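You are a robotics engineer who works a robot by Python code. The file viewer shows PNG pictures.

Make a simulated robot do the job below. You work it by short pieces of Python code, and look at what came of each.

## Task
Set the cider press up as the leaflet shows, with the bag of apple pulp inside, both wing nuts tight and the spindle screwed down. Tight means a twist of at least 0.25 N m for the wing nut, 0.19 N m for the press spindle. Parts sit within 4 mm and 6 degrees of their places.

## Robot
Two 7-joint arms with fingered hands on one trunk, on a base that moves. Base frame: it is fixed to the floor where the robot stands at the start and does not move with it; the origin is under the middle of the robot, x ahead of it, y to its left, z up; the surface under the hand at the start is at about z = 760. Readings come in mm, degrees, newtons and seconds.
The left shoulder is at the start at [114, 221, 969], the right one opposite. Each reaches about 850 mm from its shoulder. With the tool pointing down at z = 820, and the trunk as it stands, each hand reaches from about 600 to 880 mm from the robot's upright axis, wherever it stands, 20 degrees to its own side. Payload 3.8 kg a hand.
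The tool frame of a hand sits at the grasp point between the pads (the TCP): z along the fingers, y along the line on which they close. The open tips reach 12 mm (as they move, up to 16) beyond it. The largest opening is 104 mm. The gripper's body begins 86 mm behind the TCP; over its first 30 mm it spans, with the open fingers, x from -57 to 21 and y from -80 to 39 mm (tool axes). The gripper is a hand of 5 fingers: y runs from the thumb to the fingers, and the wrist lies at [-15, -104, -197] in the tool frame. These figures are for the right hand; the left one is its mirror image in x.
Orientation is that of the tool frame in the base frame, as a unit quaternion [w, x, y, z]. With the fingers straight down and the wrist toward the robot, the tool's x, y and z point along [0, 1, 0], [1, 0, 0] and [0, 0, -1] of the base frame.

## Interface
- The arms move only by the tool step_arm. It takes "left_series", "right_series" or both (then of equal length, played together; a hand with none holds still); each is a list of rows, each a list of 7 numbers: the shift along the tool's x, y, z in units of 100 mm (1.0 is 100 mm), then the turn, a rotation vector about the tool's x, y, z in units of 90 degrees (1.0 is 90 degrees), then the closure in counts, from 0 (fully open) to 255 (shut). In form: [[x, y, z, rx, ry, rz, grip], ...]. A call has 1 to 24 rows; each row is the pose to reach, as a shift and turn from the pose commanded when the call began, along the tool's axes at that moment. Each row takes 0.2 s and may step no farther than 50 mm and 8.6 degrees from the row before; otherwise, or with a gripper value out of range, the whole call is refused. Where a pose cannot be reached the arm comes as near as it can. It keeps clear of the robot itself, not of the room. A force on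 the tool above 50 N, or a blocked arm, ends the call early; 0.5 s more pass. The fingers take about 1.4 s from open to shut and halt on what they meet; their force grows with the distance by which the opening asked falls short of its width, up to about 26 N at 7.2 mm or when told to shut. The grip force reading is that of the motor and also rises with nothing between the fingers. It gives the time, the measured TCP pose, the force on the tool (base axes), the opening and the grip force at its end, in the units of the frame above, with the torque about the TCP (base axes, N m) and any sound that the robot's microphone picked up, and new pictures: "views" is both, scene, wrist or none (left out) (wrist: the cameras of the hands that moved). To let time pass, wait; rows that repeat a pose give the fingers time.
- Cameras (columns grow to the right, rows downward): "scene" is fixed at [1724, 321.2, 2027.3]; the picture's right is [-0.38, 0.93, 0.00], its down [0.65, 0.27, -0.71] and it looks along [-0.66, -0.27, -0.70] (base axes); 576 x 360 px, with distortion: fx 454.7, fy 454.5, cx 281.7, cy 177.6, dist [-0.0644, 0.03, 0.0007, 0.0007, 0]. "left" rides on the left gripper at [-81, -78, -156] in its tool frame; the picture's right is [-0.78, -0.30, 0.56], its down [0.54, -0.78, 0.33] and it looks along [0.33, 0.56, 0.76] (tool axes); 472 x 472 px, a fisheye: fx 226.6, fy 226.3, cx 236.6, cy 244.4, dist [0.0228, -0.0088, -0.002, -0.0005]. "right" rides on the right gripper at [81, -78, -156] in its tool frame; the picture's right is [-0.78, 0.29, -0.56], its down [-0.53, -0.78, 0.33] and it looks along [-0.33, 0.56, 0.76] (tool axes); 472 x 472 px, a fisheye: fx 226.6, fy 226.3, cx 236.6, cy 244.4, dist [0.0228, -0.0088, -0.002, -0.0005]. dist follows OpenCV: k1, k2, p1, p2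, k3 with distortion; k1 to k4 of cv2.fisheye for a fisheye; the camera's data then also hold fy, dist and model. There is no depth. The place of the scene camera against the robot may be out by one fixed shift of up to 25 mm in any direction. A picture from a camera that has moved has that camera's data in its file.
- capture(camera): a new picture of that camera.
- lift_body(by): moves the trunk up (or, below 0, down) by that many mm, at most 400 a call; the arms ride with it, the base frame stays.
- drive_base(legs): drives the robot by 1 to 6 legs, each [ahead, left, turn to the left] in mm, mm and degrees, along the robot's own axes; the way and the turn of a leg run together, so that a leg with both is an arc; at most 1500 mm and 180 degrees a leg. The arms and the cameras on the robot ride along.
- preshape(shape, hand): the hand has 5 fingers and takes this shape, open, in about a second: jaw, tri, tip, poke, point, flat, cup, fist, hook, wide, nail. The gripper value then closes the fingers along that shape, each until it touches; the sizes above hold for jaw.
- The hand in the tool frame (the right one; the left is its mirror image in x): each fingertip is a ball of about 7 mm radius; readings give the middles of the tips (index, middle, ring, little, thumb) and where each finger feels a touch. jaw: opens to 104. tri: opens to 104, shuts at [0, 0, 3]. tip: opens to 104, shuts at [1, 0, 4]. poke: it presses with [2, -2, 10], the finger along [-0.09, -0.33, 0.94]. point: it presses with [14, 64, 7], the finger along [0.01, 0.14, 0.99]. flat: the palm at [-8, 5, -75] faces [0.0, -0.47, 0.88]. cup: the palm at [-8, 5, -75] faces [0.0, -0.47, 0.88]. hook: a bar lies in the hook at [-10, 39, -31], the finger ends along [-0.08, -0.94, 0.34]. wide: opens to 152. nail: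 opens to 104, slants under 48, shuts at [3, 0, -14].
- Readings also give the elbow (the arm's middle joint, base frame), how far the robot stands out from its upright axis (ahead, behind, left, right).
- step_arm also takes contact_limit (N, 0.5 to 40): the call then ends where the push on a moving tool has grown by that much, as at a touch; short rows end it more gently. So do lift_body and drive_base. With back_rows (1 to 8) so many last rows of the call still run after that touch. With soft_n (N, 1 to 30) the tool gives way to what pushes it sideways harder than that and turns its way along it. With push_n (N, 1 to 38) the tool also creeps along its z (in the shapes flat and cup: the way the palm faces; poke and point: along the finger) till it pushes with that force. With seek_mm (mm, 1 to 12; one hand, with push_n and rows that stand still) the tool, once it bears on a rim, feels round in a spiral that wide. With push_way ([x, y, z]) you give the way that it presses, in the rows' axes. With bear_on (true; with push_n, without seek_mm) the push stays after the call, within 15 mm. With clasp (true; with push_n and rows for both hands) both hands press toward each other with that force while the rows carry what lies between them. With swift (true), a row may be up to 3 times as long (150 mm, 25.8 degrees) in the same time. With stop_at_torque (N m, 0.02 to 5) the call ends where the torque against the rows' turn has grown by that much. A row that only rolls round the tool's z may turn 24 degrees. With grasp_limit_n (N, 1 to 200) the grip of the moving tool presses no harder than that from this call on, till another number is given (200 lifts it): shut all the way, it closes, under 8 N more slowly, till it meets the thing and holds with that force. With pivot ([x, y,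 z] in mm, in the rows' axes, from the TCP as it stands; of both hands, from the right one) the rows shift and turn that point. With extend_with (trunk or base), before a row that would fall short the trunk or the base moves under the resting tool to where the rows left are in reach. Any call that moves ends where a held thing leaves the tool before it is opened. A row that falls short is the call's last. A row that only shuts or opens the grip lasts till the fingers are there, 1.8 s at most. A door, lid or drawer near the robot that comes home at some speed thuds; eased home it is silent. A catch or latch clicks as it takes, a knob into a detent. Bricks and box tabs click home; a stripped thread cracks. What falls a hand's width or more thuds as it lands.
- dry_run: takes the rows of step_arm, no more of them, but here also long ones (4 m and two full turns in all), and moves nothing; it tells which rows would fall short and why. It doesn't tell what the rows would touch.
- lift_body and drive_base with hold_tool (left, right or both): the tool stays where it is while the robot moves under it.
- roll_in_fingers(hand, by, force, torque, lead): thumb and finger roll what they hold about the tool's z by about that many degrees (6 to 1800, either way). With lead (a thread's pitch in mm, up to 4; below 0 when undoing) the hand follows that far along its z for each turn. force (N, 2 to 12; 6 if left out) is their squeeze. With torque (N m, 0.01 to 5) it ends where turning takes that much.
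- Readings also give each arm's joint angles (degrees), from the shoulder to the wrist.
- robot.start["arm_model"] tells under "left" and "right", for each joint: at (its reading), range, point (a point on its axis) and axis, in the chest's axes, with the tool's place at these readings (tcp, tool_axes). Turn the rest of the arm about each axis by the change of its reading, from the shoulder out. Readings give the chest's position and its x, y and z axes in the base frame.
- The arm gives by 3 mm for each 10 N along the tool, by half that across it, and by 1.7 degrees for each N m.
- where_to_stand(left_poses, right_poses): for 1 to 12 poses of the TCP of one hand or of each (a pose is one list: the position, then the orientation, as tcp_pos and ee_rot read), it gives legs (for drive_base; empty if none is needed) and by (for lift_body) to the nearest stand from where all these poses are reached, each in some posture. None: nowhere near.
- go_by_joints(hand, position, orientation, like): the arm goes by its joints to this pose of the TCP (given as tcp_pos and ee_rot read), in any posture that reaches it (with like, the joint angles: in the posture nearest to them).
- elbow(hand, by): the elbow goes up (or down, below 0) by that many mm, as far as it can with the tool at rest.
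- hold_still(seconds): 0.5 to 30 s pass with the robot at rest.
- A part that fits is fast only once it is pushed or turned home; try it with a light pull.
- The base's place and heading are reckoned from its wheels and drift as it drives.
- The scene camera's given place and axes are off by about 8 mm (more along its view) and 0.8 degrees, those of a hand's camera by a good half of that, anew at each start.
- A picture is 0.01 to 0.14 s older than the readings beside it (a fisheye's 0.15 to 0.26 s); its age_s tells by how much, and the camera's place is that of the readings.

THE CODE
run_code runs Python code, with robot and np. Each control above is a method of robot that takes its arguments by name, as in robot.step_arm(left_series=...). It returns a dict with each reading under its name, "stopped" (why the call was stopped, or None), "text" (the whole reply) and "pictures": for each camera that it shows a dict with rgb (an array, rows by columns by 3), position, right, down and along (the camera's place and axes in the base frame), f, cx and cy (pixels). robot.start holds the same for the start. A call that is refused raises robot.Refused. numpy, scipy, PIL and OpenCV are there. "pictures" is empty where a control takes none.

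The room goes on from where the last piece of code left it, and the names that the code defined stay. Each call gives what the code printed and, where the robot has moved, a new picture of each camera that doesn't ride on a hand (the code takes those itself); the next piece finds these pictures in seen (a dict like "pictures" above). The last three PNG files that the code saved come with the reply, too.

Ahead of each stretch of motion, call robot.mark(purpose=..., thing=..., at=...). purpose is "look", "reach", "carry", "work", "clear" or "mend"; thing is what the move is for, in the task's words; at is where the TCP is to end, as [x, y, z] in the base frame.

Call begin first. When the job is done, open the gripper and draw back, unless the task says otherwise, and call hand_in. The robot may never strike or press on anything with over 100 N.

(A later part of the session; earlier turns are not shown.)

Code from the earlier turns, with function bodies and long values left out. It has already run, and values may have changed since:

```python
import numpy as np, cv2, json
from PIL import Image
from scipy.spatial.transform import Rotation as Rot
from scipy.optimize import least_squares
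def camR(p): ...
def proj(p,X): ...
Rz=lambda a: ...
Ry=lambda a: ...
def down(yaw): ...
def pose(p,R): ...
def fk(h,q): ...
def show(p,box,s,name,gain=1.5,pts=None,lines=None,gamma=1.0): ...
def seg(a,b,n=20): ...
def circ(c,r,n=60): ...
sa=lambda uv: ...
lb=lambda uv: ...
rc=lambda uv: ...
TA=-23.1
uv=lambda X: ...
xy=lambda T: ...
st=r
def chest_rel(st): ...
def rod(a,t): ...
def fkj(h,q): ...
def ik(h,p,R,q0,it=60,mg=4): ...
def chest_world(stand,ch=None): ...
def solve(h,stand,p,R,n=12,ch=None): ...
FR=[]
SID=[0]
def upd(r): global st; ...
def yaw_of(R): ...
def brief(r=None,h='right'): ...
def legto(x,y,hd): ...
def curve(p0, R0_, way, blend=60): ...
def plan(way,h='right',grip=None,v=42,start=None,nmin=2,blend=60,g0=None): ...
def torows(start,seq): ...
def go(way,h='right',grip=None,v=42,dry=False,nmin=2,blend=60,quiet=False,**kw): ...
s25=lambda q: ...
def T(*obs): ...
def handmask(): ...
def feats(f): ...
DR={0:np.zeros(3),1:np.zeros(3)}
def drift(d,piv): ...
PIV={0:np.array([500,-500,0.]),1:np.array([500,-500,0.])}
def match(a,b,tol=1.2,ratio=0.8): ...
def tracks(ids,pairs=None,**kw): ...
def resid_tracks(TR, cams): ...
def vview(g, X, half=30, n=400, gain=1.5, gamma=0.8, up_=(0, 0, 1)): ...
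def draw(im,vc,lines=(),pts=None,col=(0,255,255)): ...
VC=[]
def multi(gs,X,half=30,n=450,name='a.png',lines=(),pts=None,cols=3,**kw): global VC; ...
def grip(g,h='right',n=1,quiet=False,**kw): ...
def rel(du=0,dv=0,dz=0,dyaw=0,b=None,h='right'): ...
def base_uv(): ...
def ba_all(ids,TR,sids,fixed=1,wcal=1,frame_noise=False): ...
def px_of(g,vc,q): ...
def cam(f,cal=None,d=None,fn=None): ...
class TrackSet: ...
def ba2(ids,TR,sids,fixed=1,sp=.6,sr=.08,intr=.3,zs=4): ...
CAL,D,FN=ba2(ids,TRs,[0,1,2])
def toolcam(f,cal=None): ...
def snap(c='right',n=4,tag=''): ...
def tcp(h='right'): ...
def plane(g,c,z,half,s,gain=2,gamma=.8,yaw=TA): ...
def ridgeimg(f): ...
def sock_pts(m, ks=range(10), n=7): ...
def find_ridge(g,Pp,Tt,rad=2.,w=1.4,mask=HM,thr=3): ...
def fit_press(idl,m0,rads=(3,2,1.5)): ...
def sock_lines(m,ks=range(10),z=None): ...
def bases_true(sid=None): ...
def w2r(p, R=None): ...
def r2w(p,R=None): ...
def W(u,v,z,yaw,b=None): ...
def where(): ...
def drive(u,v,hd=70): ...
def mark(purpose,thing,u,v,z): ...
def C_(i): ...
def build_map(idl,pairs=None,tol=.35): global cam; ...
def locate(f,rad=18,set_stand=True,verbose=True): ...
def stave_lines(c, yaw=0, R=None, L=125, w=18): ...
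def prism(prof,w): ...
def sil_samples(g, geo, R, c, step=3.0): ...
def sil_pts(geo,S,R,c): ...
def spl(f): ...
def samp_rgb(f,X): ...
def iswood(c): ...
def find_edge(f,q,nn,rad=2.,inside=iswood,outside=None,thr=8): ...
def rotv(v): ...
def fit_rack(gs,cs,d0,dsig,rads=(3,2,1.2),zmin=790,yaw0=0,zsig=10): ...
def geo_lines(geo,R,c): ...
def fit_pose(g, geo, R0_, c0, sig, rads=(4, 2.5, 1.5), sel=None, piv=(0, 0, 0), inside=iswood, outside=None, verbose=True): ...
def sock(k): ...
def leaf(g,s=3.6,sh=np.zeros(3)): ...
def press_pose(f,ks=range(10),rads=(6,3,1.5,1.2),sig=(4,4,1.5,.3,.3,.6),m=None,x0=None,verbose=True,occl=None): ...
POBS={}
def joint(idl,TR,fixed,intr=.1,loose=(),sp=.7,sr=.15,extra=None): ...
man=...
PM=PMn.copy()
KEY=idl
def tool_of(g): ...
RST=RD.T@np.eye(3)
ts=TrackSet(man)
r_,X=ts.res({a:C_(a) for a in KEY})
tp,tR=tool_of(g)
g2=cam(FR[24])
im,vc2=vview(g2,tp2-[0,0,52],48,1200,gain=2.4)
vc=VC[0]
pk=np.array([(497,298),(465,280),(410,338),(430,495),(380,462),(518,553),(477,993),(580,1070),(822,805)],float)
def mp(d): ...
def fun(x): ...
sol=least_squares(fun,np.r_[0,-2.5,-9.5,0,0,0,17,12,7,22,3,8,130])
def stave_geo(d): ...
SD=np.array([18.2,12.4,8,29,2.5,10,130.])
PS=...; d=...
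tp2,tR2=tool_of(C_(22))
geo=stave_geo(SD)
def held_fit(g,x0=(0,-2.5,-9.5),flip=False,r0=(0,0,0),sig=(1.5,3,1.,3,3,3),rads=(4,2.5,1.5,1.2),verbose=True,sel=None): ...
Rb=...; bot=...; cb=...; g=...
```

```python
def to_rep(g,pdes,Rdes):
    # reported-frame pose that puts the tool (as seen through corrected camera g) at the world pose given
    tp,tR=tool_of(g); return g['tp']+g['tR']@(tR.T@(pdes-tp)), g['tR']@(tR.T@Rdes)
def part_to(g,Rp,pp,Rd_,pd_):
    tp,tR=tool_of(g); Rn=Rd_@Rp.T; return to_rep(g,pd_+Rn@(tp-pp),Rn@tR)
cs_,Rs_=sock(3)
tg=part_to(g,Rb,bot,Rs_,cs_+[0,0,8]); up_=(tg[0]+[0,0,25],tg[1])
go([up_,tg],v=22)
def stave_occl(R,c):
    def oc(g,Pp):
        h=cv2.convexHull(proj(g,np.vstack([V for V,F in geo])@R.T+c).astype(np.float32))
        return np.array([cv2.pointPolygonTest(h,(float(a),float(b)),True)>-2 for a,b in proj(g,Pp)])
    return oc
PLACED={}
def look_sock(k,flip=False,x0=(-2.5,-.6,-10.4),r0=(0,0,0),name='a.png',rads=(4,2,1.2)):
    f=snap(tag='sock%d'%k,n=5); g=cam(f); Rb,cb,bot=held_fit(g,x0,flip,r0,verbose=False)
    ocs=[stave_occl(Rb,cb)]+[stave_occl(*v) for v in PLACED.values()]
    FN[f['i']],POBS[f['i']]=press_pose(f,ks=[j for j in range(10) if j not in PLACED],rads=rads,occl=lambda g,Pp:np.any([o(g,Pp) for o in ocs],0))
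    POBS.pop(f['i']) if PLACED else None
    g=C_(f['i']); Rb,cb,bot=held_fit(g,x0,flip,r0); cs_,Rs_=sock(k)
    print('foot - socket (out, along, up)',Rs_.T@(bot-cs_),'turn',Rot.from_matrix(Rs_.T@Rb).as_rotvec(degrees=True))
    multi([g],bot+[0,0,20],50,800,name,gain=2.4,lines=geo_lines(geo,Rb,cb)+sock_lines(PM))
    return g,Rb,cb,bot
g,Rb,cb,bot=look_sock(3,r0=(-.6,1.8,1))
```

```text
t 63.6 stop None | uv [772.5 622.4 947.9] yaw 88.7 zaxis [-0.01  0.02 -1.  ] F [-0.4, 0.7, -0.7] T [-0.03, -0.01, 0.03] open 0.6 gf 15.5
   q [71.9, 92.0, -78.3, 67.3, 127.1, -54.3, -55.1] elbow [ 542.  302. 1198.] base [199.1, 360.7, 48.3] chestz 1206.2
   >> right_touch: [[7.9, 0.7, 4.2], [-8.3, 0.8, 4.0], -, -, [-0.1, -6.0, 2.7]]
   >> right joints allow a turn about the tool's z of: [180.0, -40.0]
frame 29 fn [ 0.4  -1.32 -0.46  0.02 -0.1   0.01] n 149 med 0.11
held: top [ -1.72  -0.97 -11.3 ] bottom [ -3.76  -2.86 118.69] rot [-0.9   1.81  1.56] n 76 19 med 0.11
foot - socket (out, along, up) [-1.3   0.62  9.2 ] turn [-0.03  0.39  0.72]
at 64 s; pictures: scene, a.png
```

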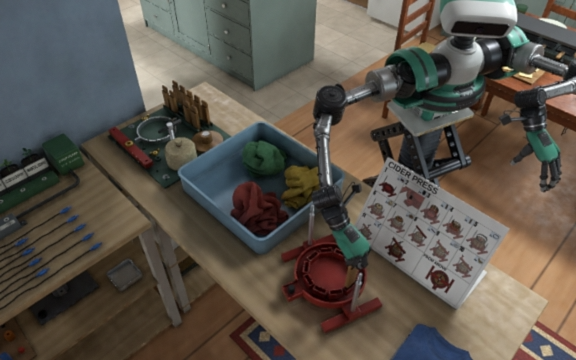

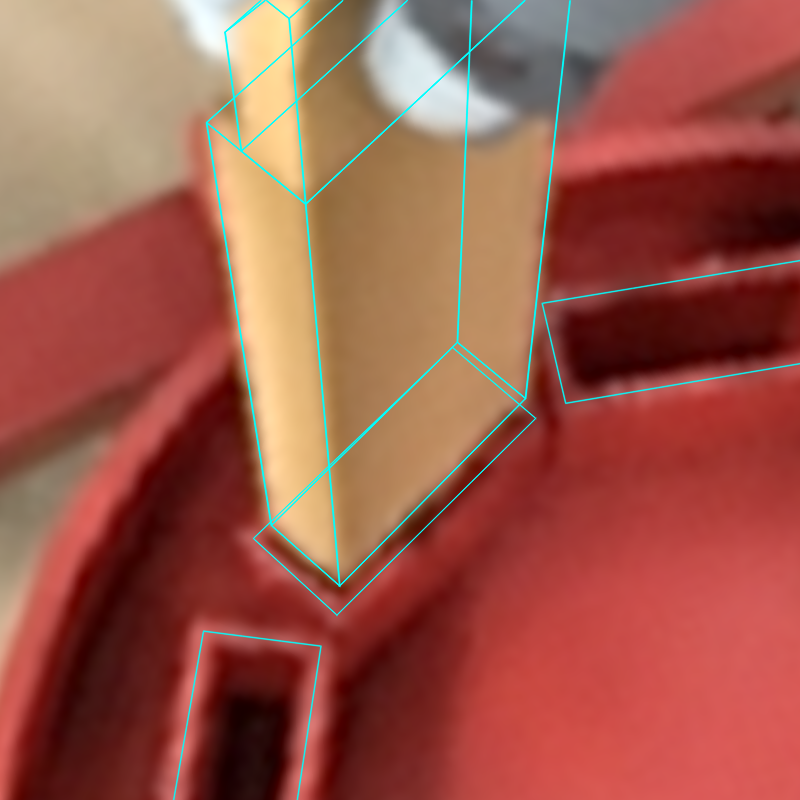

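```python
def insert(k,g,Rb,bot,bias=(0,0),depth=30,lim=4,v=5):
    cs_,Rs_=sock(k); Rh=Rot.from_matrix([Rb,Rs_]).mean([1,1.5]).as_matrix(); hgt=(bot-cs_)[2]; b=Rs_@[bias[0],bias[1],0]
    a=part_to(g,Rb,bot,Rh,cs_+b+[0,0,hgt-2]); e=part_to(g,Rb,bot,Rh,cs_+b+[0,0,-depth]); z0=tcp()[0][2]
    r=go([a+(1,),e],v=v,contact_limit=lim)
    f=snap(tag='in%d'%k); print('went down',round(z0-f['tp'][2],1),'foot at',round(hgt-(z0-f['tp'][2]),1)); return f
f=insert(3,g,Rb,bot,bias=(-.4,.3),depth=32)
g=cam(f,fn=FN[29]); multi([g],sock(3)[0]+[0,0,20],50,800,'a.png',gain=2.4,lines=sock_lines(PM))
```

```text
t 66.1 stop stopped in row 10 (right hand): the force on the tool changed by as much as was asked; the commanded pose now lies on the row's line, as far along as the tool got | uv [774.1 622.8 917.9] yaw 88.2 zaxis [-0.01  0.03 -1.  ] F [-0.8, 0.4, -0.2] T [0.02, -0.01, 0.01] open 0.7 gf 16.5
   q [68.8, 90.8, -80.5, 66.1, 131.5, -49.7, -58.9] elbow [ 542.  303. 1191.] base [199.2, 360.7, 48.3] chestz 1206.1
   >> right_touch: [[8.6, 0.5, 4.8], [-8.7, 1.0, 3.2], -, -, [0.4, -6.3, 3.1]]
   >> right joints allow a turn about the tool's z of: [180.0, -40.0]
   >> stopped in row 10 (right hand): the force on the tool changed by as much as was asked; the commanded pose now lies on the row's line, as far along as the tool got
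went down 29.6 foot at -20.4
at 66 s; pictures: scene, a.png
```

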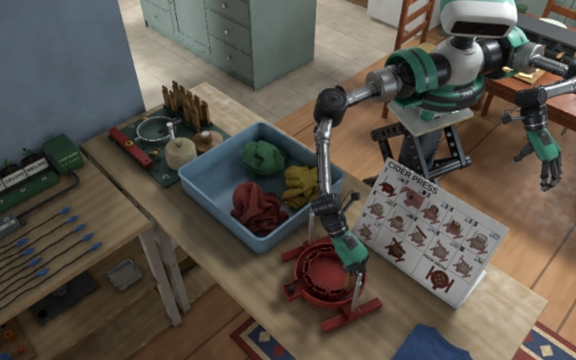

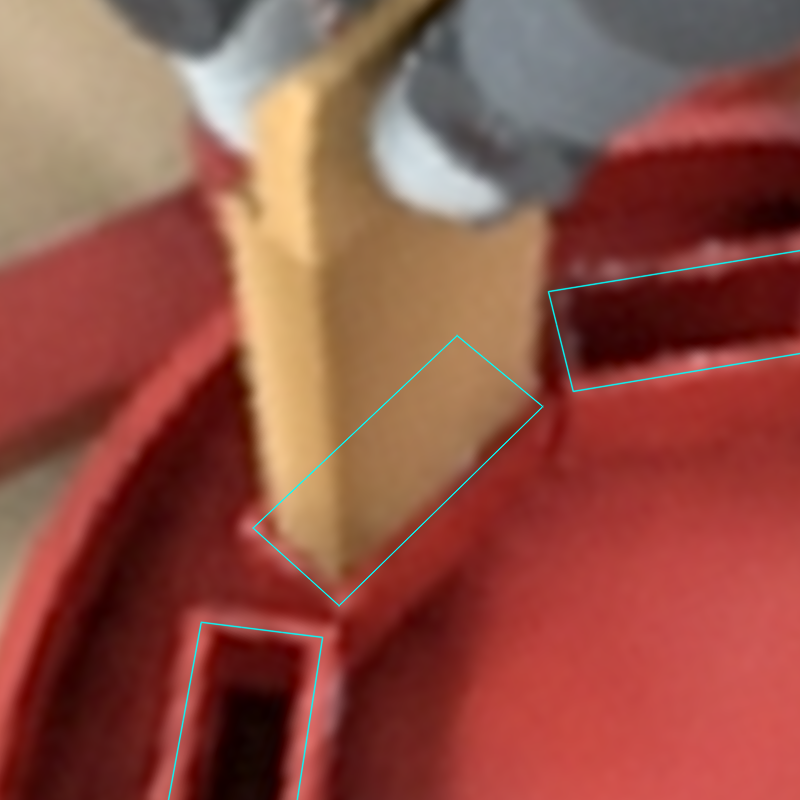

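```python
mark('clear','stave',770,500,1040)
grip(190)
f=snap(tag='rel3')
def placed_fit(f,k,name='a.png',ztop=927):
    cs_,Rs_=sock(k); c0=cs_+Rs_@[-2.2,0,0]; c0[2]=ztop; ocs=[stave_occl(Rs_,c0)]+[stave_occl(*v) for v in PLACED.values()]
    FN[f['i']],_=press_pose(f,ks=[j for j in range(10) if j not in PLACED and j!=k],rads=(4,2,1.2),occl=lambda g,Pp:np.any([o(g,Pp) for o in ocs],0)); g=C_(f['i'])
    R,c,q=fit_pose(g,geo,Rs_,c0,[.4,.4,3,1,2,.5],piv=(2,0,-115),sel=lambda X,L,q:X[:,2]>825)
    print('top',uv(c),'lean',Rs_.T@(c-c0)); PLACED[k]=(R,c)
    if name: multi([g],cs_+[0,0,55],60,700,name,gain=2.4,lines=geo_lines(geo,R,c)+sock_lines(PM))
placed_fit(f,3)
go([rel(dz=45),W(775,520,1035,55)],blend=30)
f=snap(tag='after3'); PLACED.pop(3); placed_fit(f,3,'b.png'); show(f,(0,0,472,472),2,'c.png',1.6,gamma=.85)
```

```text
t 67.8 stop None | uv [772.9 622.2 919.4] yaw 88.2 zaxis [-0.01  0.03 -1.  ] F [-0.6, -0.3, -0.9] T [-0.02, 0.0, 0.01] open 26.5 gf 0.1
   q [68.8, 91.0, -80.5, 66.4, 131.5, -49.7, -58.9] elbow [ 543.  302. 1192.] base [199.1, 360.7, 48.3] chestz 1206.2
   >> right joints allow a turn about the tool's z of: [180.0, -40.0]
   tips [8.9, 20.7, 4.1] [-8.6, 19.6, 4.0] [0.2, -20.1, 3.1]
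frame 31 fn [ 1.05 -0.63 -1.33 -0.02  0.03 -0.02] n 148 med 0.11
fit [-0.25 -0.14 -5.32  0.52  0.37  0.28] n 58 med 0.14
top [771.69 600.09 921.68] lean [ 0.5  -1.19 -5.32]
t 69.7 stop None | uv [ 782.6  541.9 1035.5] yaw 55.6 zaxis [-0.  0. -1.] F [0.1, 0.2, 0.0] T [0.01, -0.05, 0.0] open 26.6 gf 0.1
   q [65.9, 113.2, -67.9, 89.4, 106.5, -48.3, -8.5] elbow [ 503.  215. 1254.] base [199.1, 360.7, 48.3] chestz 1206.2
   >> right joints allow a turn about the tool's z of: [110.0, -80.0]
frame 32 fn [ 1.16  0.28 -0.12 -0.2   0.04  0.08] n 162 med 0.1
fit [ 0.02 -0.01 -0.5  -0.44 -0.61  0.08] n 39 med 0.09
top [769.58 598.43 926.47] lean [-1.21  0.88 -0.53]
at 70 s; pictures: scene, a.png, b.png, c.png
```

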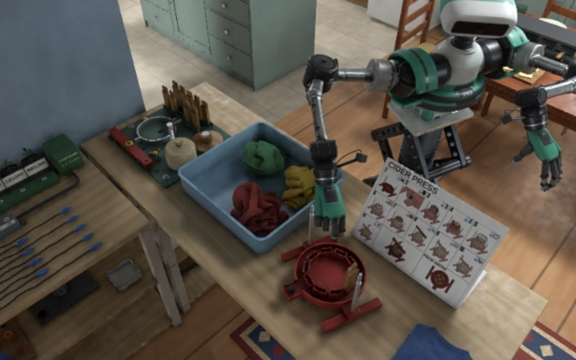

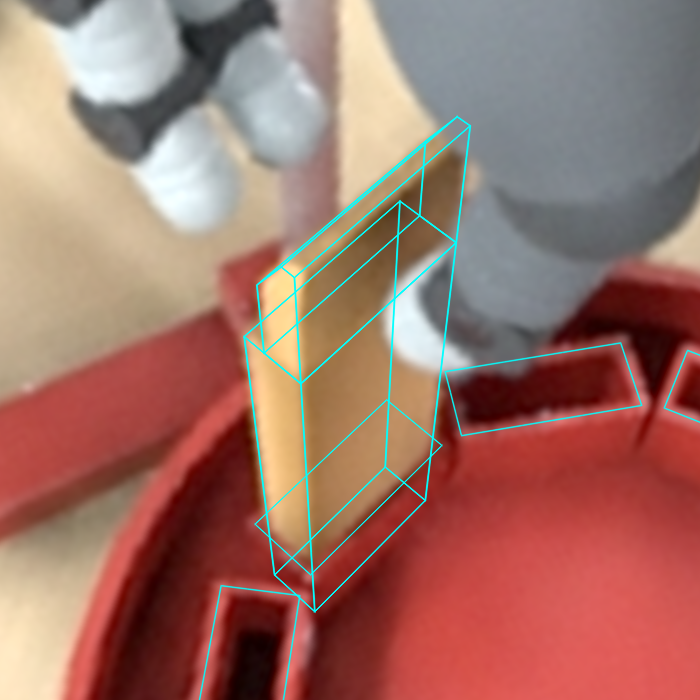

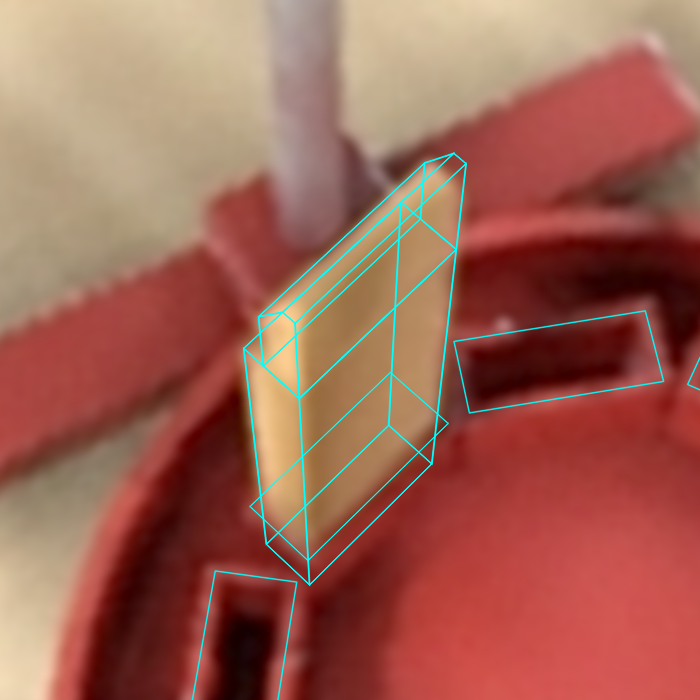

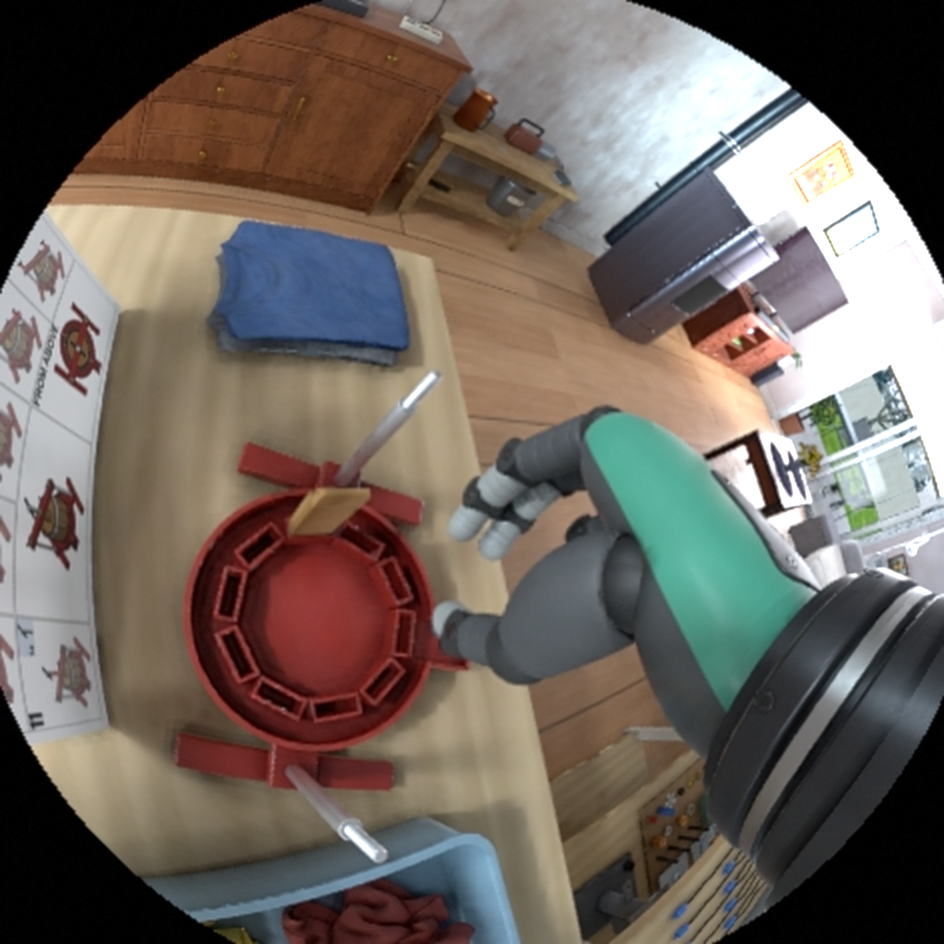

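```python
def dry(way,label=''):
    start,seq=plan(way,v=60); 
    while len(seq)>24: seq=seq[1::2] if len(seq)%2==0 else seq[::2]
    r=robot.dry_run(right_series=torows(start,seq)); print(label,len(seq),r['text'].split('\nright fingertips')[0])
for k,yaws in ((4,(125,-55)),(5,(161,-19)),(6,(197,17)),(7,(53,)),(8,(89,-91)),(9,(-55,)),(2,(53,))):
    c=uv(sock(k)[0])
    for y in yaws:
        dry([W((c[0]+775)/2,(c[1]+520)/2,1100,(55+y)/2),W(c[0],c[1],1100,y),W(c[0],c[1],912,y)],'k%d yaw %d'%(k,y))
```

```text
k4 yaw 125 11 every row is in reach
k4 yaw -55 15 every row is in reach
k5 yaw 161 15 every row is in reach
k5 yaw -19 12 every row is in reach
k6 yaw 197 18 every row is in reach
k6 yaw 17 8 every row is in reach
k7 yaw 53 7 every row is in reach
k8 yaw 89 8 every row is in reach
k8 yaw -91 18 every row is in reach
k9 yaw -55 15 every row is in reach
k2 yaw 53 7 every row is in reach
at 70 s; pictures: scene
```

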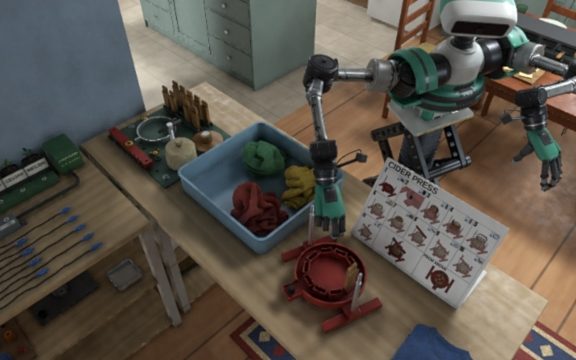

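```python
RACK={(r_,j):np.array([(549.0,604.6)[r_],-374.8-54.3*j,891.5]) for r_ in(0,1) for j in range(5)}; RACK.pop((1,2))
def true_base():
    x,y,h=st['robot x, y, heading']; b=uv(r2w([x,y,0])); return np.array([b[0],b[1],h-TA+DR[SID[0]][2]])
def fit_staves(f,keys,rads=(4,2.5,1.5,1.2),name='a.png',verbose=True):
    # common shift of the camera in the plane so that the listed rack staves fit, then the first one alone
    x=FN.get(f['i'],np.zeros(6)).copy(); x0=x.copy(); Rs=Rz(TA); sig=np.array([4,4,.7,.1,.1,.3]); g=cam(f,fn=x); tp,tR=tool_of(g)
    for rad in rads:
        g=cam(f,fn=x); obs=[]
        hulls={k:cv2.convexHull(proj(g,np.vstack([V for V,F in geo])@Rs.T+xy(RACK[k])).astype(np.float32)) for k in RACK}
        dist={k:np.linalg.norm(xy(RACK[k])[:2]-g['position'][:2]) for k in RACK}
        for k in keys:
            c=xy(RACK[k]); S=sil_samples(g,geo,Rs,c)
            if not S: continue
            X=sil_pts(geo,S,Rs,c); nn=np.array([s[4] for s in S]); q0=proj(g,X); q,ok=find_edge(f,q0,nn,rad); ok&=X[:,2]>790
            qi=np.clip(q0.round().astype(int),0,471); ok&=HM2[qi[:,1],qi[:,0]]>0
            for j in RACK:
                if j!=k: ok&=np.array([cv2.pointPolygonTest(hulls[j],(float(a),float(b)),True)<-2.5 for a,b in q0])
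            obs.append((X[ok],q[ok],nn[ok]))
        X,q,nn=[np.vstack([o[i] for o in obs]) for i in range(3)]
        def fun(x):
            r=((proj(cam(f,fn=x),X)-q)*nn).sum(1)/max(.4,rad/4)
            return np.r_[np.sign(r)*np.sqrt(2*np.log1p(r*r/2)),(x-x0)/sig]
        sol=least_squares(fun,x,x_scale=np.minimum(sig,1)); x=sol.x
    FN[f['i']]=x; g=cam(f,fn=x)
    if verbose: print('rack fit',x-x0,'n',len(X),'med',round(float(np.median(np.abs(sol.fun[:-6]))*.4),2))
    if name: multi([g],xy(RACK[keys[0]])-[0,0,30],75,700,name,gain=2.6,lines=sum([geo_lines(geo,Rs,xy(RACK[k])) for k in keys],[]))
    return g
HM2=np.zeros((472,472),np.uint8); cv2.circle(HM2,(237,244),245,255,-1)
cv2.fillPoly(HM2,[np.array([(222,250),(250,222),(300,195),(340,215),(420,280),(472,285),(472,472),(370,472),(345,400),(310,335),(255,352),(215,335),(210,305),(245,285),(235,275)],np.int32)],0)
def to_mat(key,off=(640,-40)):
    s=RACK[key]; mark('reach','stave',s[0],s[1],880)
    drive(s[0]-off[0],s[1]-off[1]); f=snap(tag='mat arrive',n=2); locate(f); print(where(),true_base())
def hover_stave(key,yaw=0,via=()):
    s=RACK[key]; go(list(via)+[W(s[0]+1.5,s[1],925,yaw)],grip=185,v=38)
    f=snap(tag='hover stave'); locate(f,set_stand=False,rad=6)
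    keys=[key]+[k for k in RACK if k!=key and abs(RACK[k][1]-s[1])<120]
    return fit_staves(f,keys)
key=(0,0); to_mat(key)
g=hover_stave(key,via=[W(565,-365,985,5)])
```

```text
t 74.4 stop None | uv [ 664.  -214.7 1029.7] yaw 55.7 zaxis [-0.  0. -1.] F [-0.7, 0.7, -0.2] T [0.0, 0.0, 0.0] open 26.6 gf 0.1
   q [65.9, 113.0, -67.8, 89.2, 106.6, -48.4, -8.7] elbow [ 382. -539. 1252.] base [-211.7, -287.7, 48.3] chestz 1201.5
base [ -81.85 -347.69   71.4 ] sid 5
frame 33 inl 204 near 13 med 0.51 drift [-14.19  -7.2   -1.55] fn [ 0.01  0.    0.8  -0.12  0.02 -0.  ]
[ 654.45 -226.05 1029.75   54.32] [ -95.4  -339.65   69.85]
t 77.7 stop None | uv [ 564.9 -368.2  929.8] yaw 1.5 zaxis [ 0.  0. -1.] F [0.3, 0.5, 0.3] T [0.01, -0.02, 0.0] open 28.3 gf 0.1
   q [58.2, 138.1, -89.3, 128.0, 49.9, -43.1, 90.4] elbow [ 295. -602. 1316.] base [-211.7, -287.6, 48.3] chestz 1201.1
   >> right joints allow a turn about the tool's z of: [110.0, -360.0]
frame 34 inl 223 near 9 med 0.44 drift [-14.19  -7.2   -1.55] fn [-1.74  1.02 -1.81  0.02  0.05  0.09]
rack fit [-2.83 -0.81 -1.2   0.01  0.02  0.3 ] n 69 med 0.11
at 78 s; pictures: scene, a.png
```

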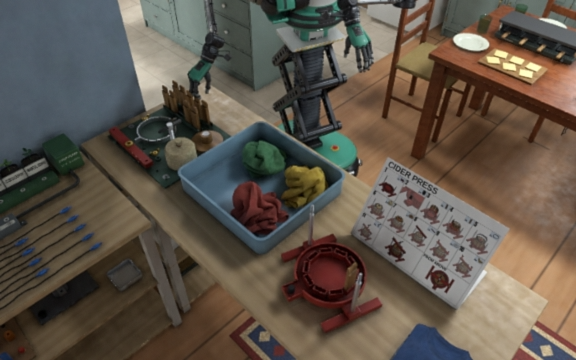

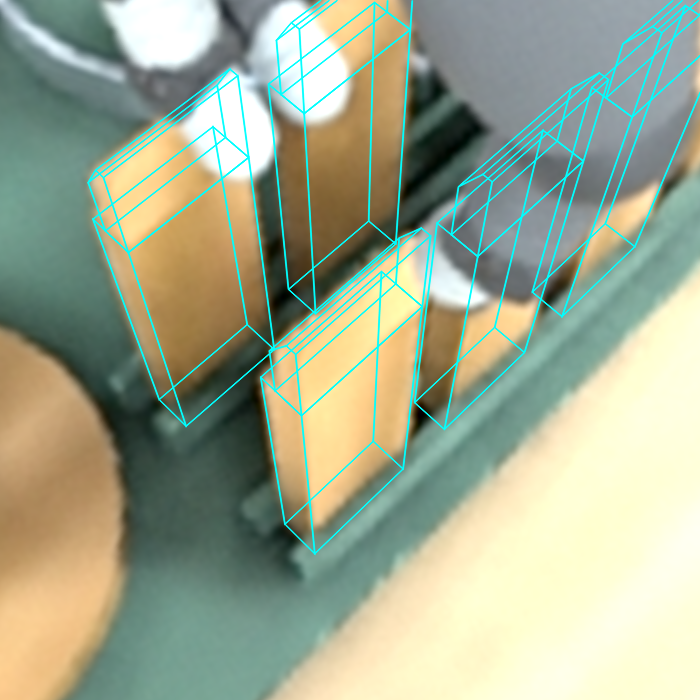

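```python
def pick_stave(key,g,yaw=0,ydes=-1.5):
    s=xy(RACK[key]); Rt=down(TA+yaw); tg=to_rep(g,s-Rt@[0,ydes,-12],Rt); p0=tcp()[0]
    go([(np.r_[tg[0][:2],p0[2]-18],tg[1],8),tg],v=18,quiet=True)
    grip(255,grasp_limit_n=16)
    f=snap(tag='stave held',n=3); print('at',where())
    return f
def lift_carry(k,yaw,stand,via_yaw=True):
    c=uv(sock(k)[0]); mark('carry','stave',c[0],c[1],915)
    b=true_base(); w=where(); tgt=np.r_[c[:2]-np.array(stand[:2])+b[:2],1120]
    way=[rel(dz=125,b=25),W(tgt[0],tgt[1],tgt[2],yaw)]
    if abs(yaw-w[3])>150: way=[way[0],W((w[0]+tgt[0])/2,(w[1]+tgt[1])/2,1070,(yaw+w[3])/2,0),way[1]]
    return way
f=pick_stave(key,g)
gg=cam(f,fn=FN[g['i']]); Rb,cb,bot=held_fit(gg,(0,-2,-12),sel=lambda X:X[:,2]>790)
multi([gg],cb-[0,0,50],55,700,'a.png',gain=2.6,lines=geo_lines(geo,Rb,cb))
way=lift_carry(4,125,(30,400)); dry(way+[(way[-1][0]-[0,0,210],way[-1][1])])
```

```text
t 80.4 stop None | uv [ 568.3 -363.   883. ] yaw 1.1 zaxis [ 0.  0. -1.] F [0.0, 0.0, 0.6] T [0.0, 0.0, -0.01] open 3.7 gf 14.1
   q [60.5, 131.0, -96.5, 124.6, 39.9, -43.4, 98.4] elbow [ 322. -591. 1293.] base [-211.7, -287.6, 48.3] chestz 1201.1
   >> right_touch: [[8.6, 0.2, 4.9], -, -, -, [0.5, -5.6, 2.9]]
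   >> right joints allow a turn about the tool's z of: [110.0, -360.0]
   tips [9.4, 5.3, 5.4] [-8.8, 6.9, 4.3] [-0.3, -13.3, 2.4]
at [ 553.69 -372.16  883.04   -0.28]
held: top [  0.    -0.87 -12.3 ] bottom [ -0.67   0.11 117.72] rot [-0.31  0.54  1.31] n 33 14 med 0.1
 19 every row is in reach
at 80 s; pictures: scene, a.png
```

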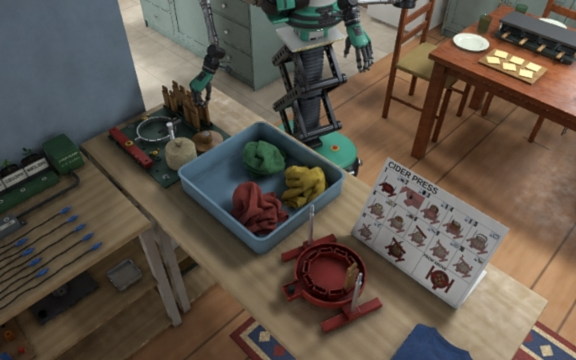

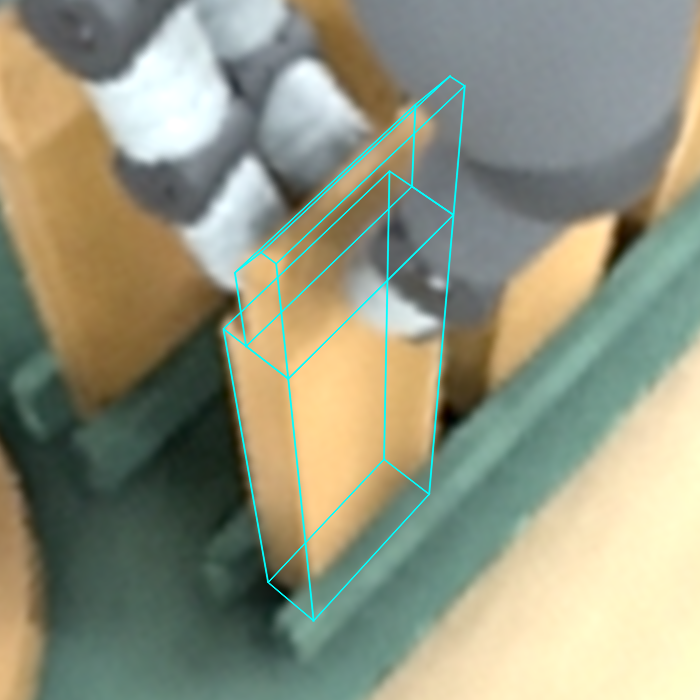

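```python
def lift_carry(k,yaw,stand):
    c=uv(sock(k)[0]); mark('carry','stave',c[0],c[1],915)
    b=true_base(); w=where(); tgt=np.r_[c[:2]-np.array(stand[:2])+b[:2],1120]
    way=[rel(dz=150,b=25),W(tgt[0],tgt[1],tgt[2],yaw)]
    if abs(yaw-w[3])>150: way=[way[0],W((w[0]+tgt[0])/2,(w[1]+tgt[1])/2,1077,(yaw+w[3])/2,0),way[1]]
    return way
def absorb(f):
    # move the planar part of a frame's correction into the stand's drift
    g=C_(f['i']); g0=cam(f,d=np.zeros(3)); s=f['sid']; Rr=camR(g)@camR(g0).T; a=np.degrees(np.arctan2(Rr[1,0]-Rr[0,1],Rr[0,0]+Rr[1,1])); R=Rz(a)
    t=g['position']-R@g0['position']; DR[s]=np.r_[(t-PIV[s]+R@PIV[s])[:2],a]; FN[f['i']]=np.r_[0,0,t[2],Rot.from_matrix(R.T@Rr).as_rotvec(degrees=True)]
def free_socks(): return [j for j in range(10) if j not in PLACED]
def occl_all(extra=()):
    ocs=[stave_occl(*v) for v in list(PLACED.values())+list(extra)]
    return (lambda g,Pp:np.any([o(g,Pp) for o in ocs],0)) if ocs else None
def to_press(stand,holding=True,name='a.png'):
    drive(*stand); f=snap(tag='press arrive',n=3); locate(f); g=C_(f['i']); ex=[]
    if holding: Rb,cb,bot=held_fit(g,(0,-1,-10)); ex=[(Rb,cb)]
    FN[f['i']]=np.zeros(6); FN[f['i']],_=press_pose(f,ks=free_socks(),rads=(8,3,1.5,1.2),sig=(8,8,1,.2,.2,1),occl=occl_all(ex)); absorb(f); g=C_(f['i']); print(where(),true_base())
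    if name: multi([g],np.r_[PM[:2],850],150,700,name,gain=2.2,lines=sock_lines(PM))
    return g
RACK.pop(key); go(lift_carry(4,125,(30,400)))
g=to_press((30,400))
```

```text
t 85.3 stop None | uv [ 608.9 -140.6 1119.4] yaw 126.1 zaxis [ 0.  0. -1.] F [1.0, -0.3, 0.0] T [-0.01, 0.01, 0.01] open 2.2 gf 16.4
   q [86.2, 80.1, -53.0, 54.8, 109.6, -103.7, -72.2] elbow [ 433. -400. 1202.] base [-211.7, -287.6, 48.3] chestz 1200.9
   >> right_touch: [[8.0, 2.3, 3.9], [-9.9, 1.9, 2.8], -, -, [-0.9, -5.0, 3.1]]
   >> right joints allow a turn about the tool's z of: [150.0, -10.0]
t 91.8 stop None | uv [ 715.1  630.2 1124.1] yaw 127.3 zaxis [ 0. -0. -1.] F [-0.5, 0.5, -0.7] T [0.03, -0.04, 0.03] open 2.7 gf 15.9
   q [86.2, 80.0, -52.9, 54.6, 109.5, -104.0, -72.6] elbow [ 541.  370. 1204.] base [189.7, 371.8, 49.1] chestz 1205.9
   >> right_touch: [[8.8, 0.8, 2.1], [-7.9, 2.1, 2.7], -, -, [-1.3, -4.0, 3.8]]
base [ 28.62 416.42  72.2 ] sid 6
frame 36 inl 149 near 140 med 0.31 drift [-10.23 -28.31  -1.7 ] fn [-0.01 -0.01  0.4  -0.12 -0.03 -0.  ]
held: top [ -2.56   1.38 -10.87] bottom [  1.32  -0.59 119.07] rot [1.71 1.82 0.94] n 59 18 med 0.11
frame 36 fn [-0.2  -0.74  0.88 -0.   -0.05  0.16] n 180 med 0.1
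[ 715.06  600.66 1123.25  125.89] [ 24.61 404.18  70.66]
at 92 s; pictures: scene, a.png
```

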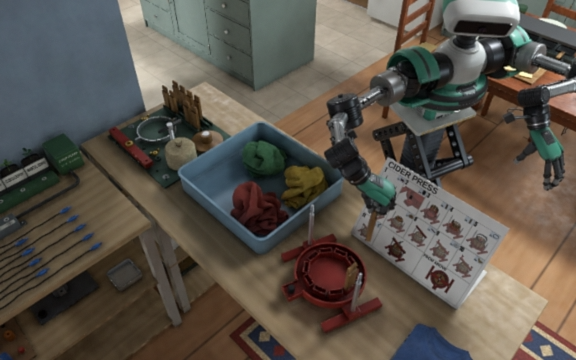

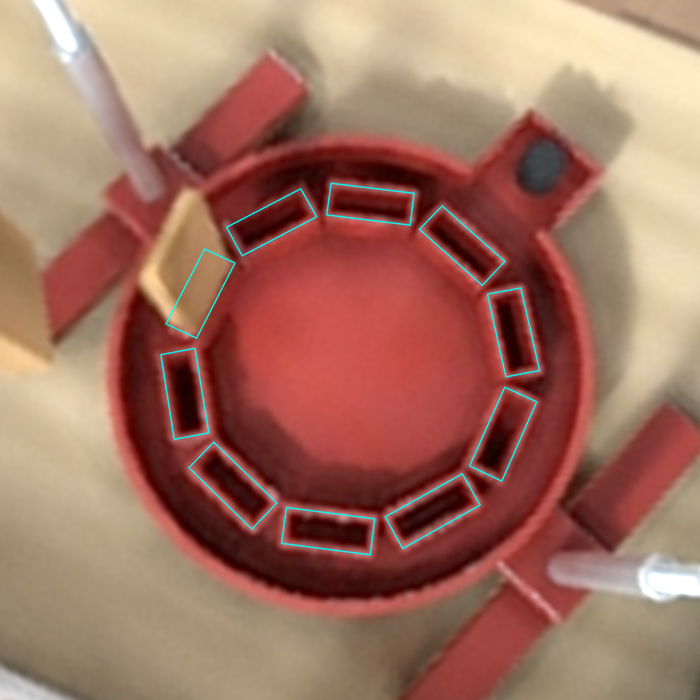

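```python
def approach(k,g,h=8,via=None):
    Rb,cb,bot=held_fit(g,(0,-1,-10),verbose=False); cs_,Rs_=sock(k); tp,tR=tool_of(g)
    x0=tR.T@(cb-tp); r0=Rot.from_matrix((tR@RST).T@Rb).as_rotvec(degrees=True)
    tg=part_to(g,Rb,bot,Rs_,cs_+[0,0,h]); way=[(tg[0]+[0,0,135],tg[1],25),tg]
    if via: way=via+way
    go(way,v=32,quiet=True); print(st['stopped'],st['right_force'],st['right_joint angles'])
    return look_sock(k,x0=(x0[0],x0[1],-10),r0=r0)
Image.fromarray(leaf(g,sh=xy([3,1,0]))).save('b.png')
g,Rb,cb,bot=approach(4,g)
```

```text
None [0.0, 0.6, 0.2] [60.5, 88.3, -65.8, 60.2, 134.1, -76.3, -90.8]
frame 37 fn [-1.68 -0.02 -0.67  0.1  -0.02 -0.01] n 153 med 0.1
held: top [ -1.73   0.25 -10.63] bottom [  1.34   1.4  119.34] rot [ 1.43  0.53 -5.57] n 74 19 med 0.17
foot - socket (out, along, up) [4.93 2.35 5.73] turn [-0.12 -1.64 -6.4 ]
at 95 s; pictures: scene, b.png, a.png
```

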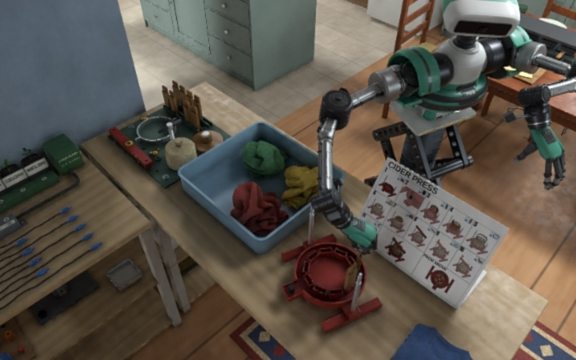

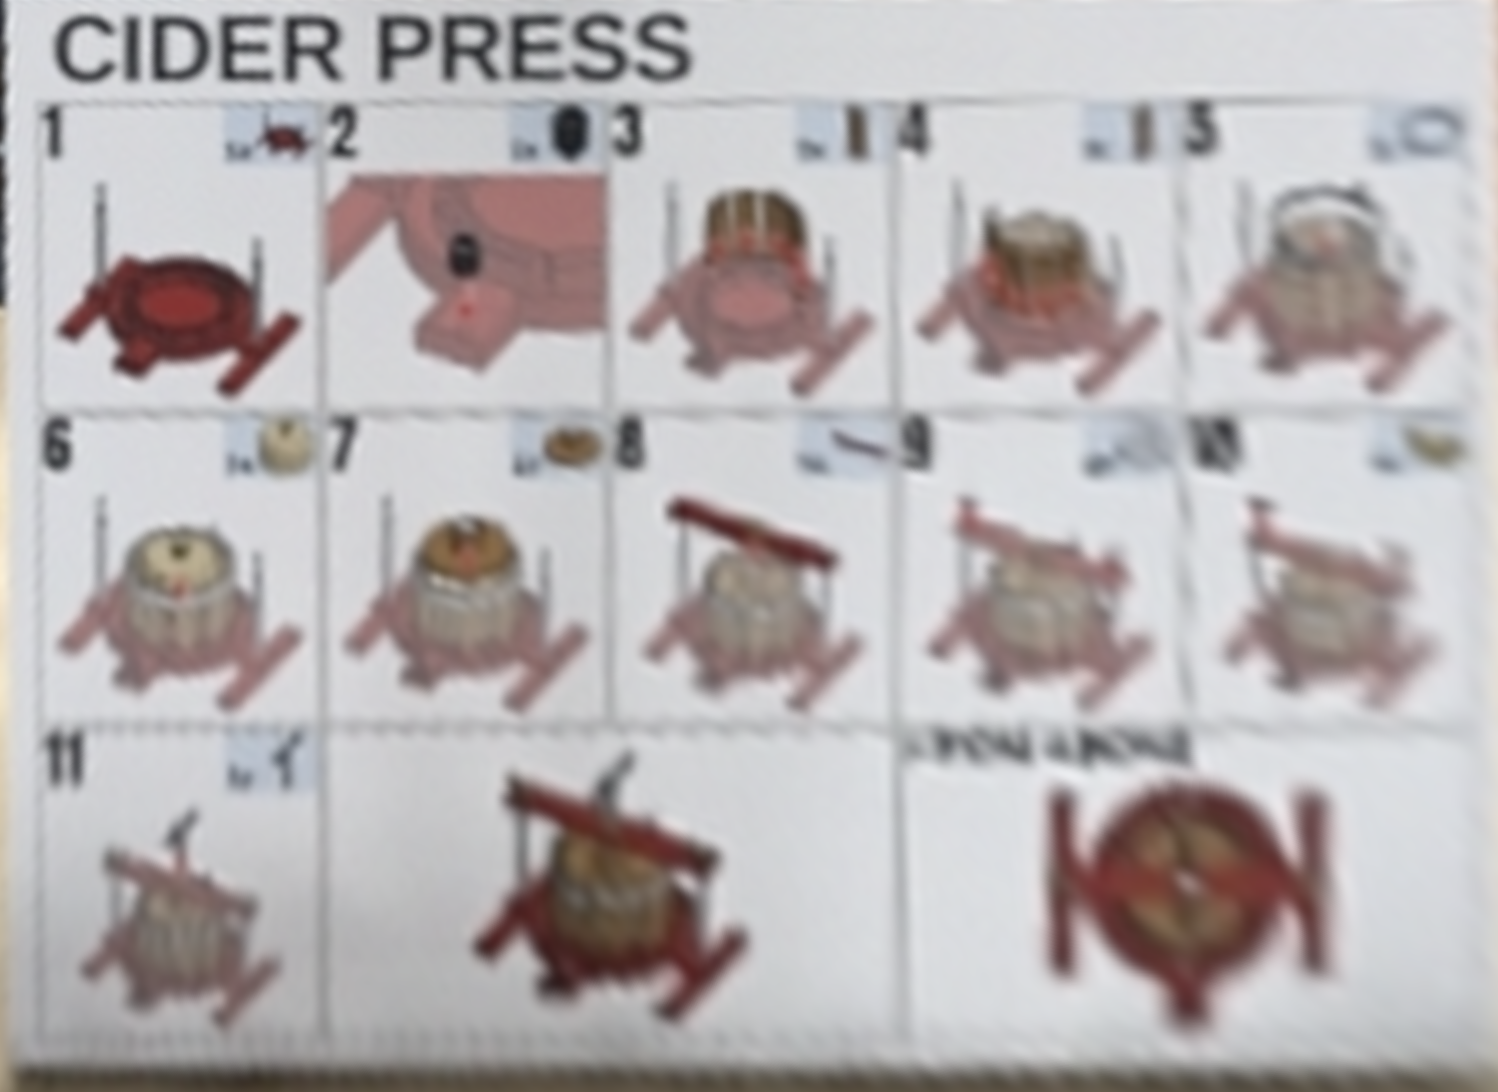

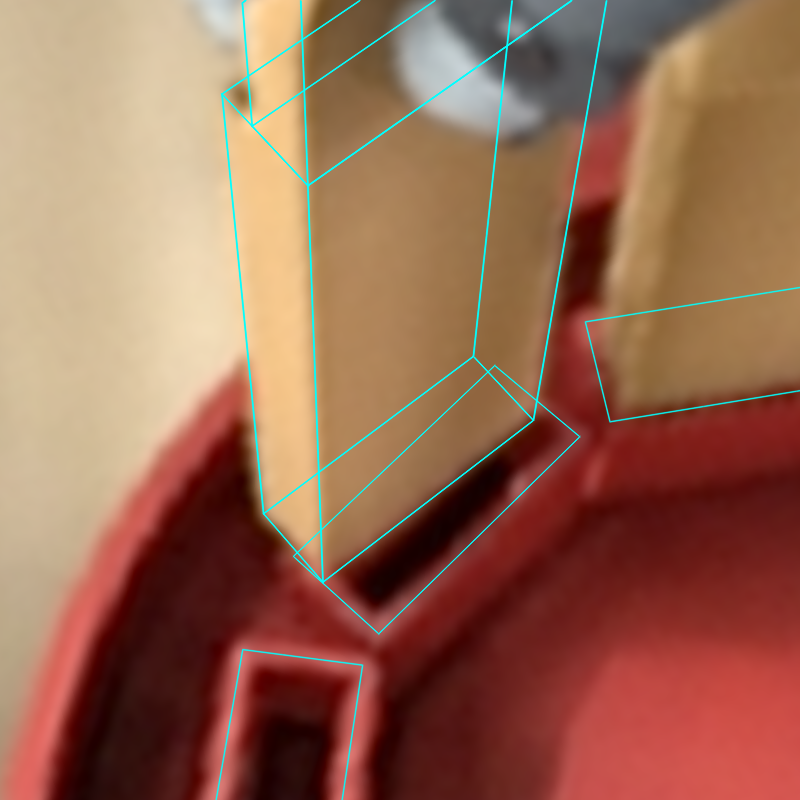

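```python
print(st['right_touch'],st['right_fingertips'])
gs=[C_(29),C_(36),C_(37)]
multi(gs,np.array([tool_of(a)[0]+tool_of(a)[1]@[0,0,52] for a in gs]),50,620,'a.png',gain=2.2)
```

```text
[[8.4, 1.8, 3.9], [-7.7, 0.9, 3.0], None, None, [0.8, -6.7, 2.8]] [[8.4, 7.3, 3.5], [-8.3, 4.7, 2.6], [-25.5, -4.1, -65.9], [-36.8, -4.6, -70.3], [0.8, -9.8, 3.0]]
at 95 s; pictures: a.png
```

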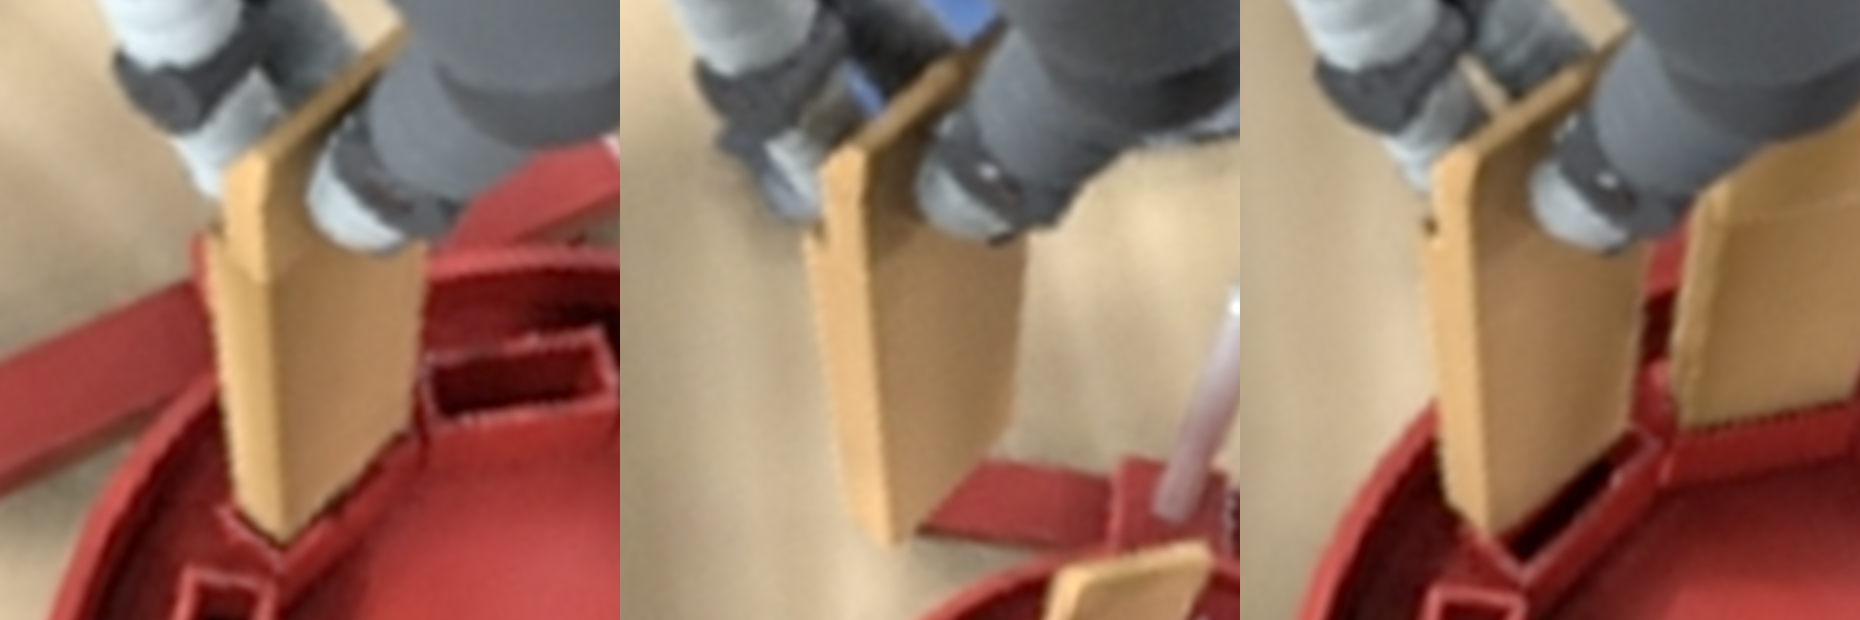

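```python
def realign(k,g,Rb,cb,bot,h=5):
    cs_,Rs_=sock(k); tp,tR=tool_of(g); x0=tR.T@(cb-tp); r0=Rot.from_matrix((tR@RST).T@Rb).as_rotvec(degrees=True)
    go([part_to(g,Rb,bot,Rs_,cs_+[0,0,h])],v=15,nmin=3,quiet=True); print(st['right_fingertips'][:2],st['right_fingertips'][4])
    return look_sock(k,x0=(x0[0],x0[1],-10),r0=r0)
g,Rb,cb,bot=realign(4,g,Rb,cb,bot,h=6)
```

```text
[[9.5, 7.2, 3.7], [-8.3, 4.7, 2.6]] [0.0, -11.4, 2.7]
frame 38 fn [-1.68 -0.46 -1.56  0.26  0.16 -0.69] n 153 med 0.1
held: top [ -2.53  -0.03 -11.02] bottom [  1.68   2.41 118.91] rot [ 1.93 -0.04 -4.18] n 78 19 med 0.14
foot - socket (out, along, up) [ 0.13 -1.06  7.01] turn [ 0.59 -0.63  0.68]
at 96 s; pictures: scene, a.png
```

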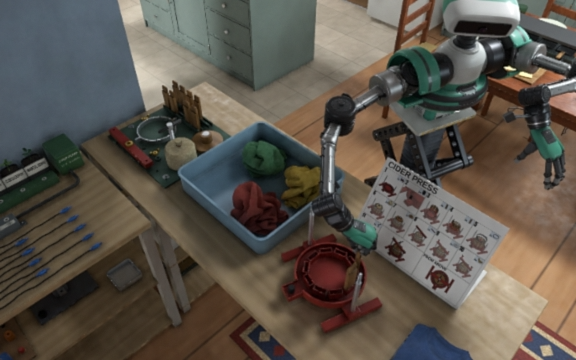

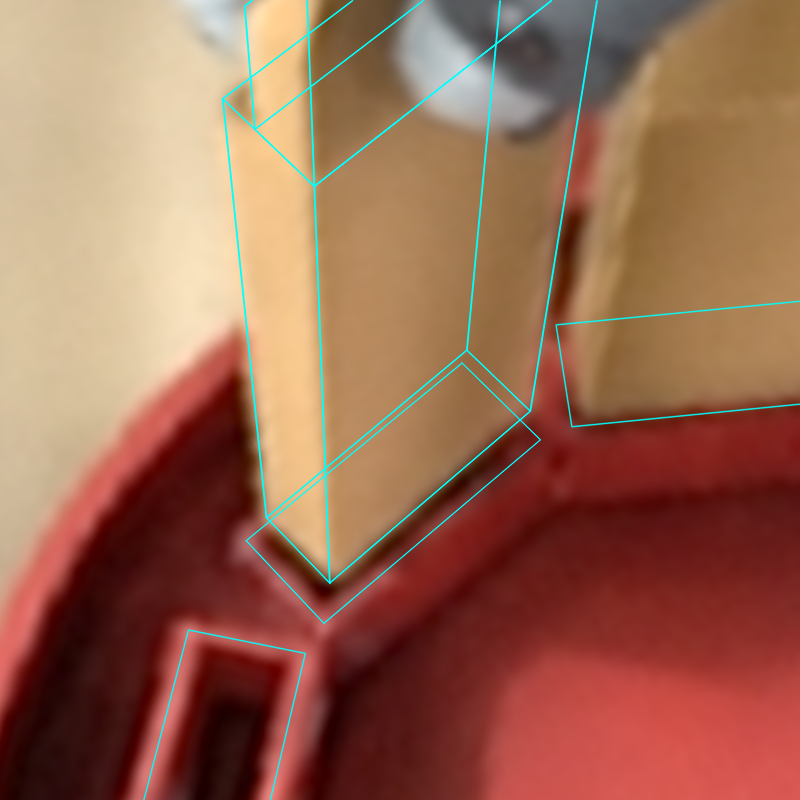

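```python
f=insert(4,g,Rb,bot,bias=(-.4,.3),depth=30)
gg=cam(f,fn=FN[g['i']]); multi([gg],sock(4)[0]+[0,0,20],50,600,'a.png',gain=2.4)
```

```text
t 97.1 stop stopped in row 5 (right hand): the force on the tool changed by as much as was asked; the commanded pose now lies on the row's line, as far along as the tool got | uv [726.8 615.1 939.8] yaw 131.5 zaxis [ 0.02  0.01 -1.  ] F [-0.6, 0.3, 0.3] T [0.03, 0.0, 0.0] open 2.4 gf 16.0
   q [61.7, 84.3, -64.0, 55.4, 128.7, -81.9, -94.9] elbow [ 542.  346. 1178.] base [189.8, 371.7, 49.1] chestz 1205.9
   >> right_touch: [[9.3, 1.8, 4.1], [-7.6, 1.1, 3.4], -, -, [0.5, -6.1, 2.4]]
   >> right joints allow a turn about the tool's z of: [60.0, -40.0]
   >> stopped in row 5 (right hand): the force on the tool changed by as much as was asked; the commanded pose now lies on the row's line, as far along as the tool got
went down 8.1 foot at -1.1
at 97 s; pictures: scene, a.png
```

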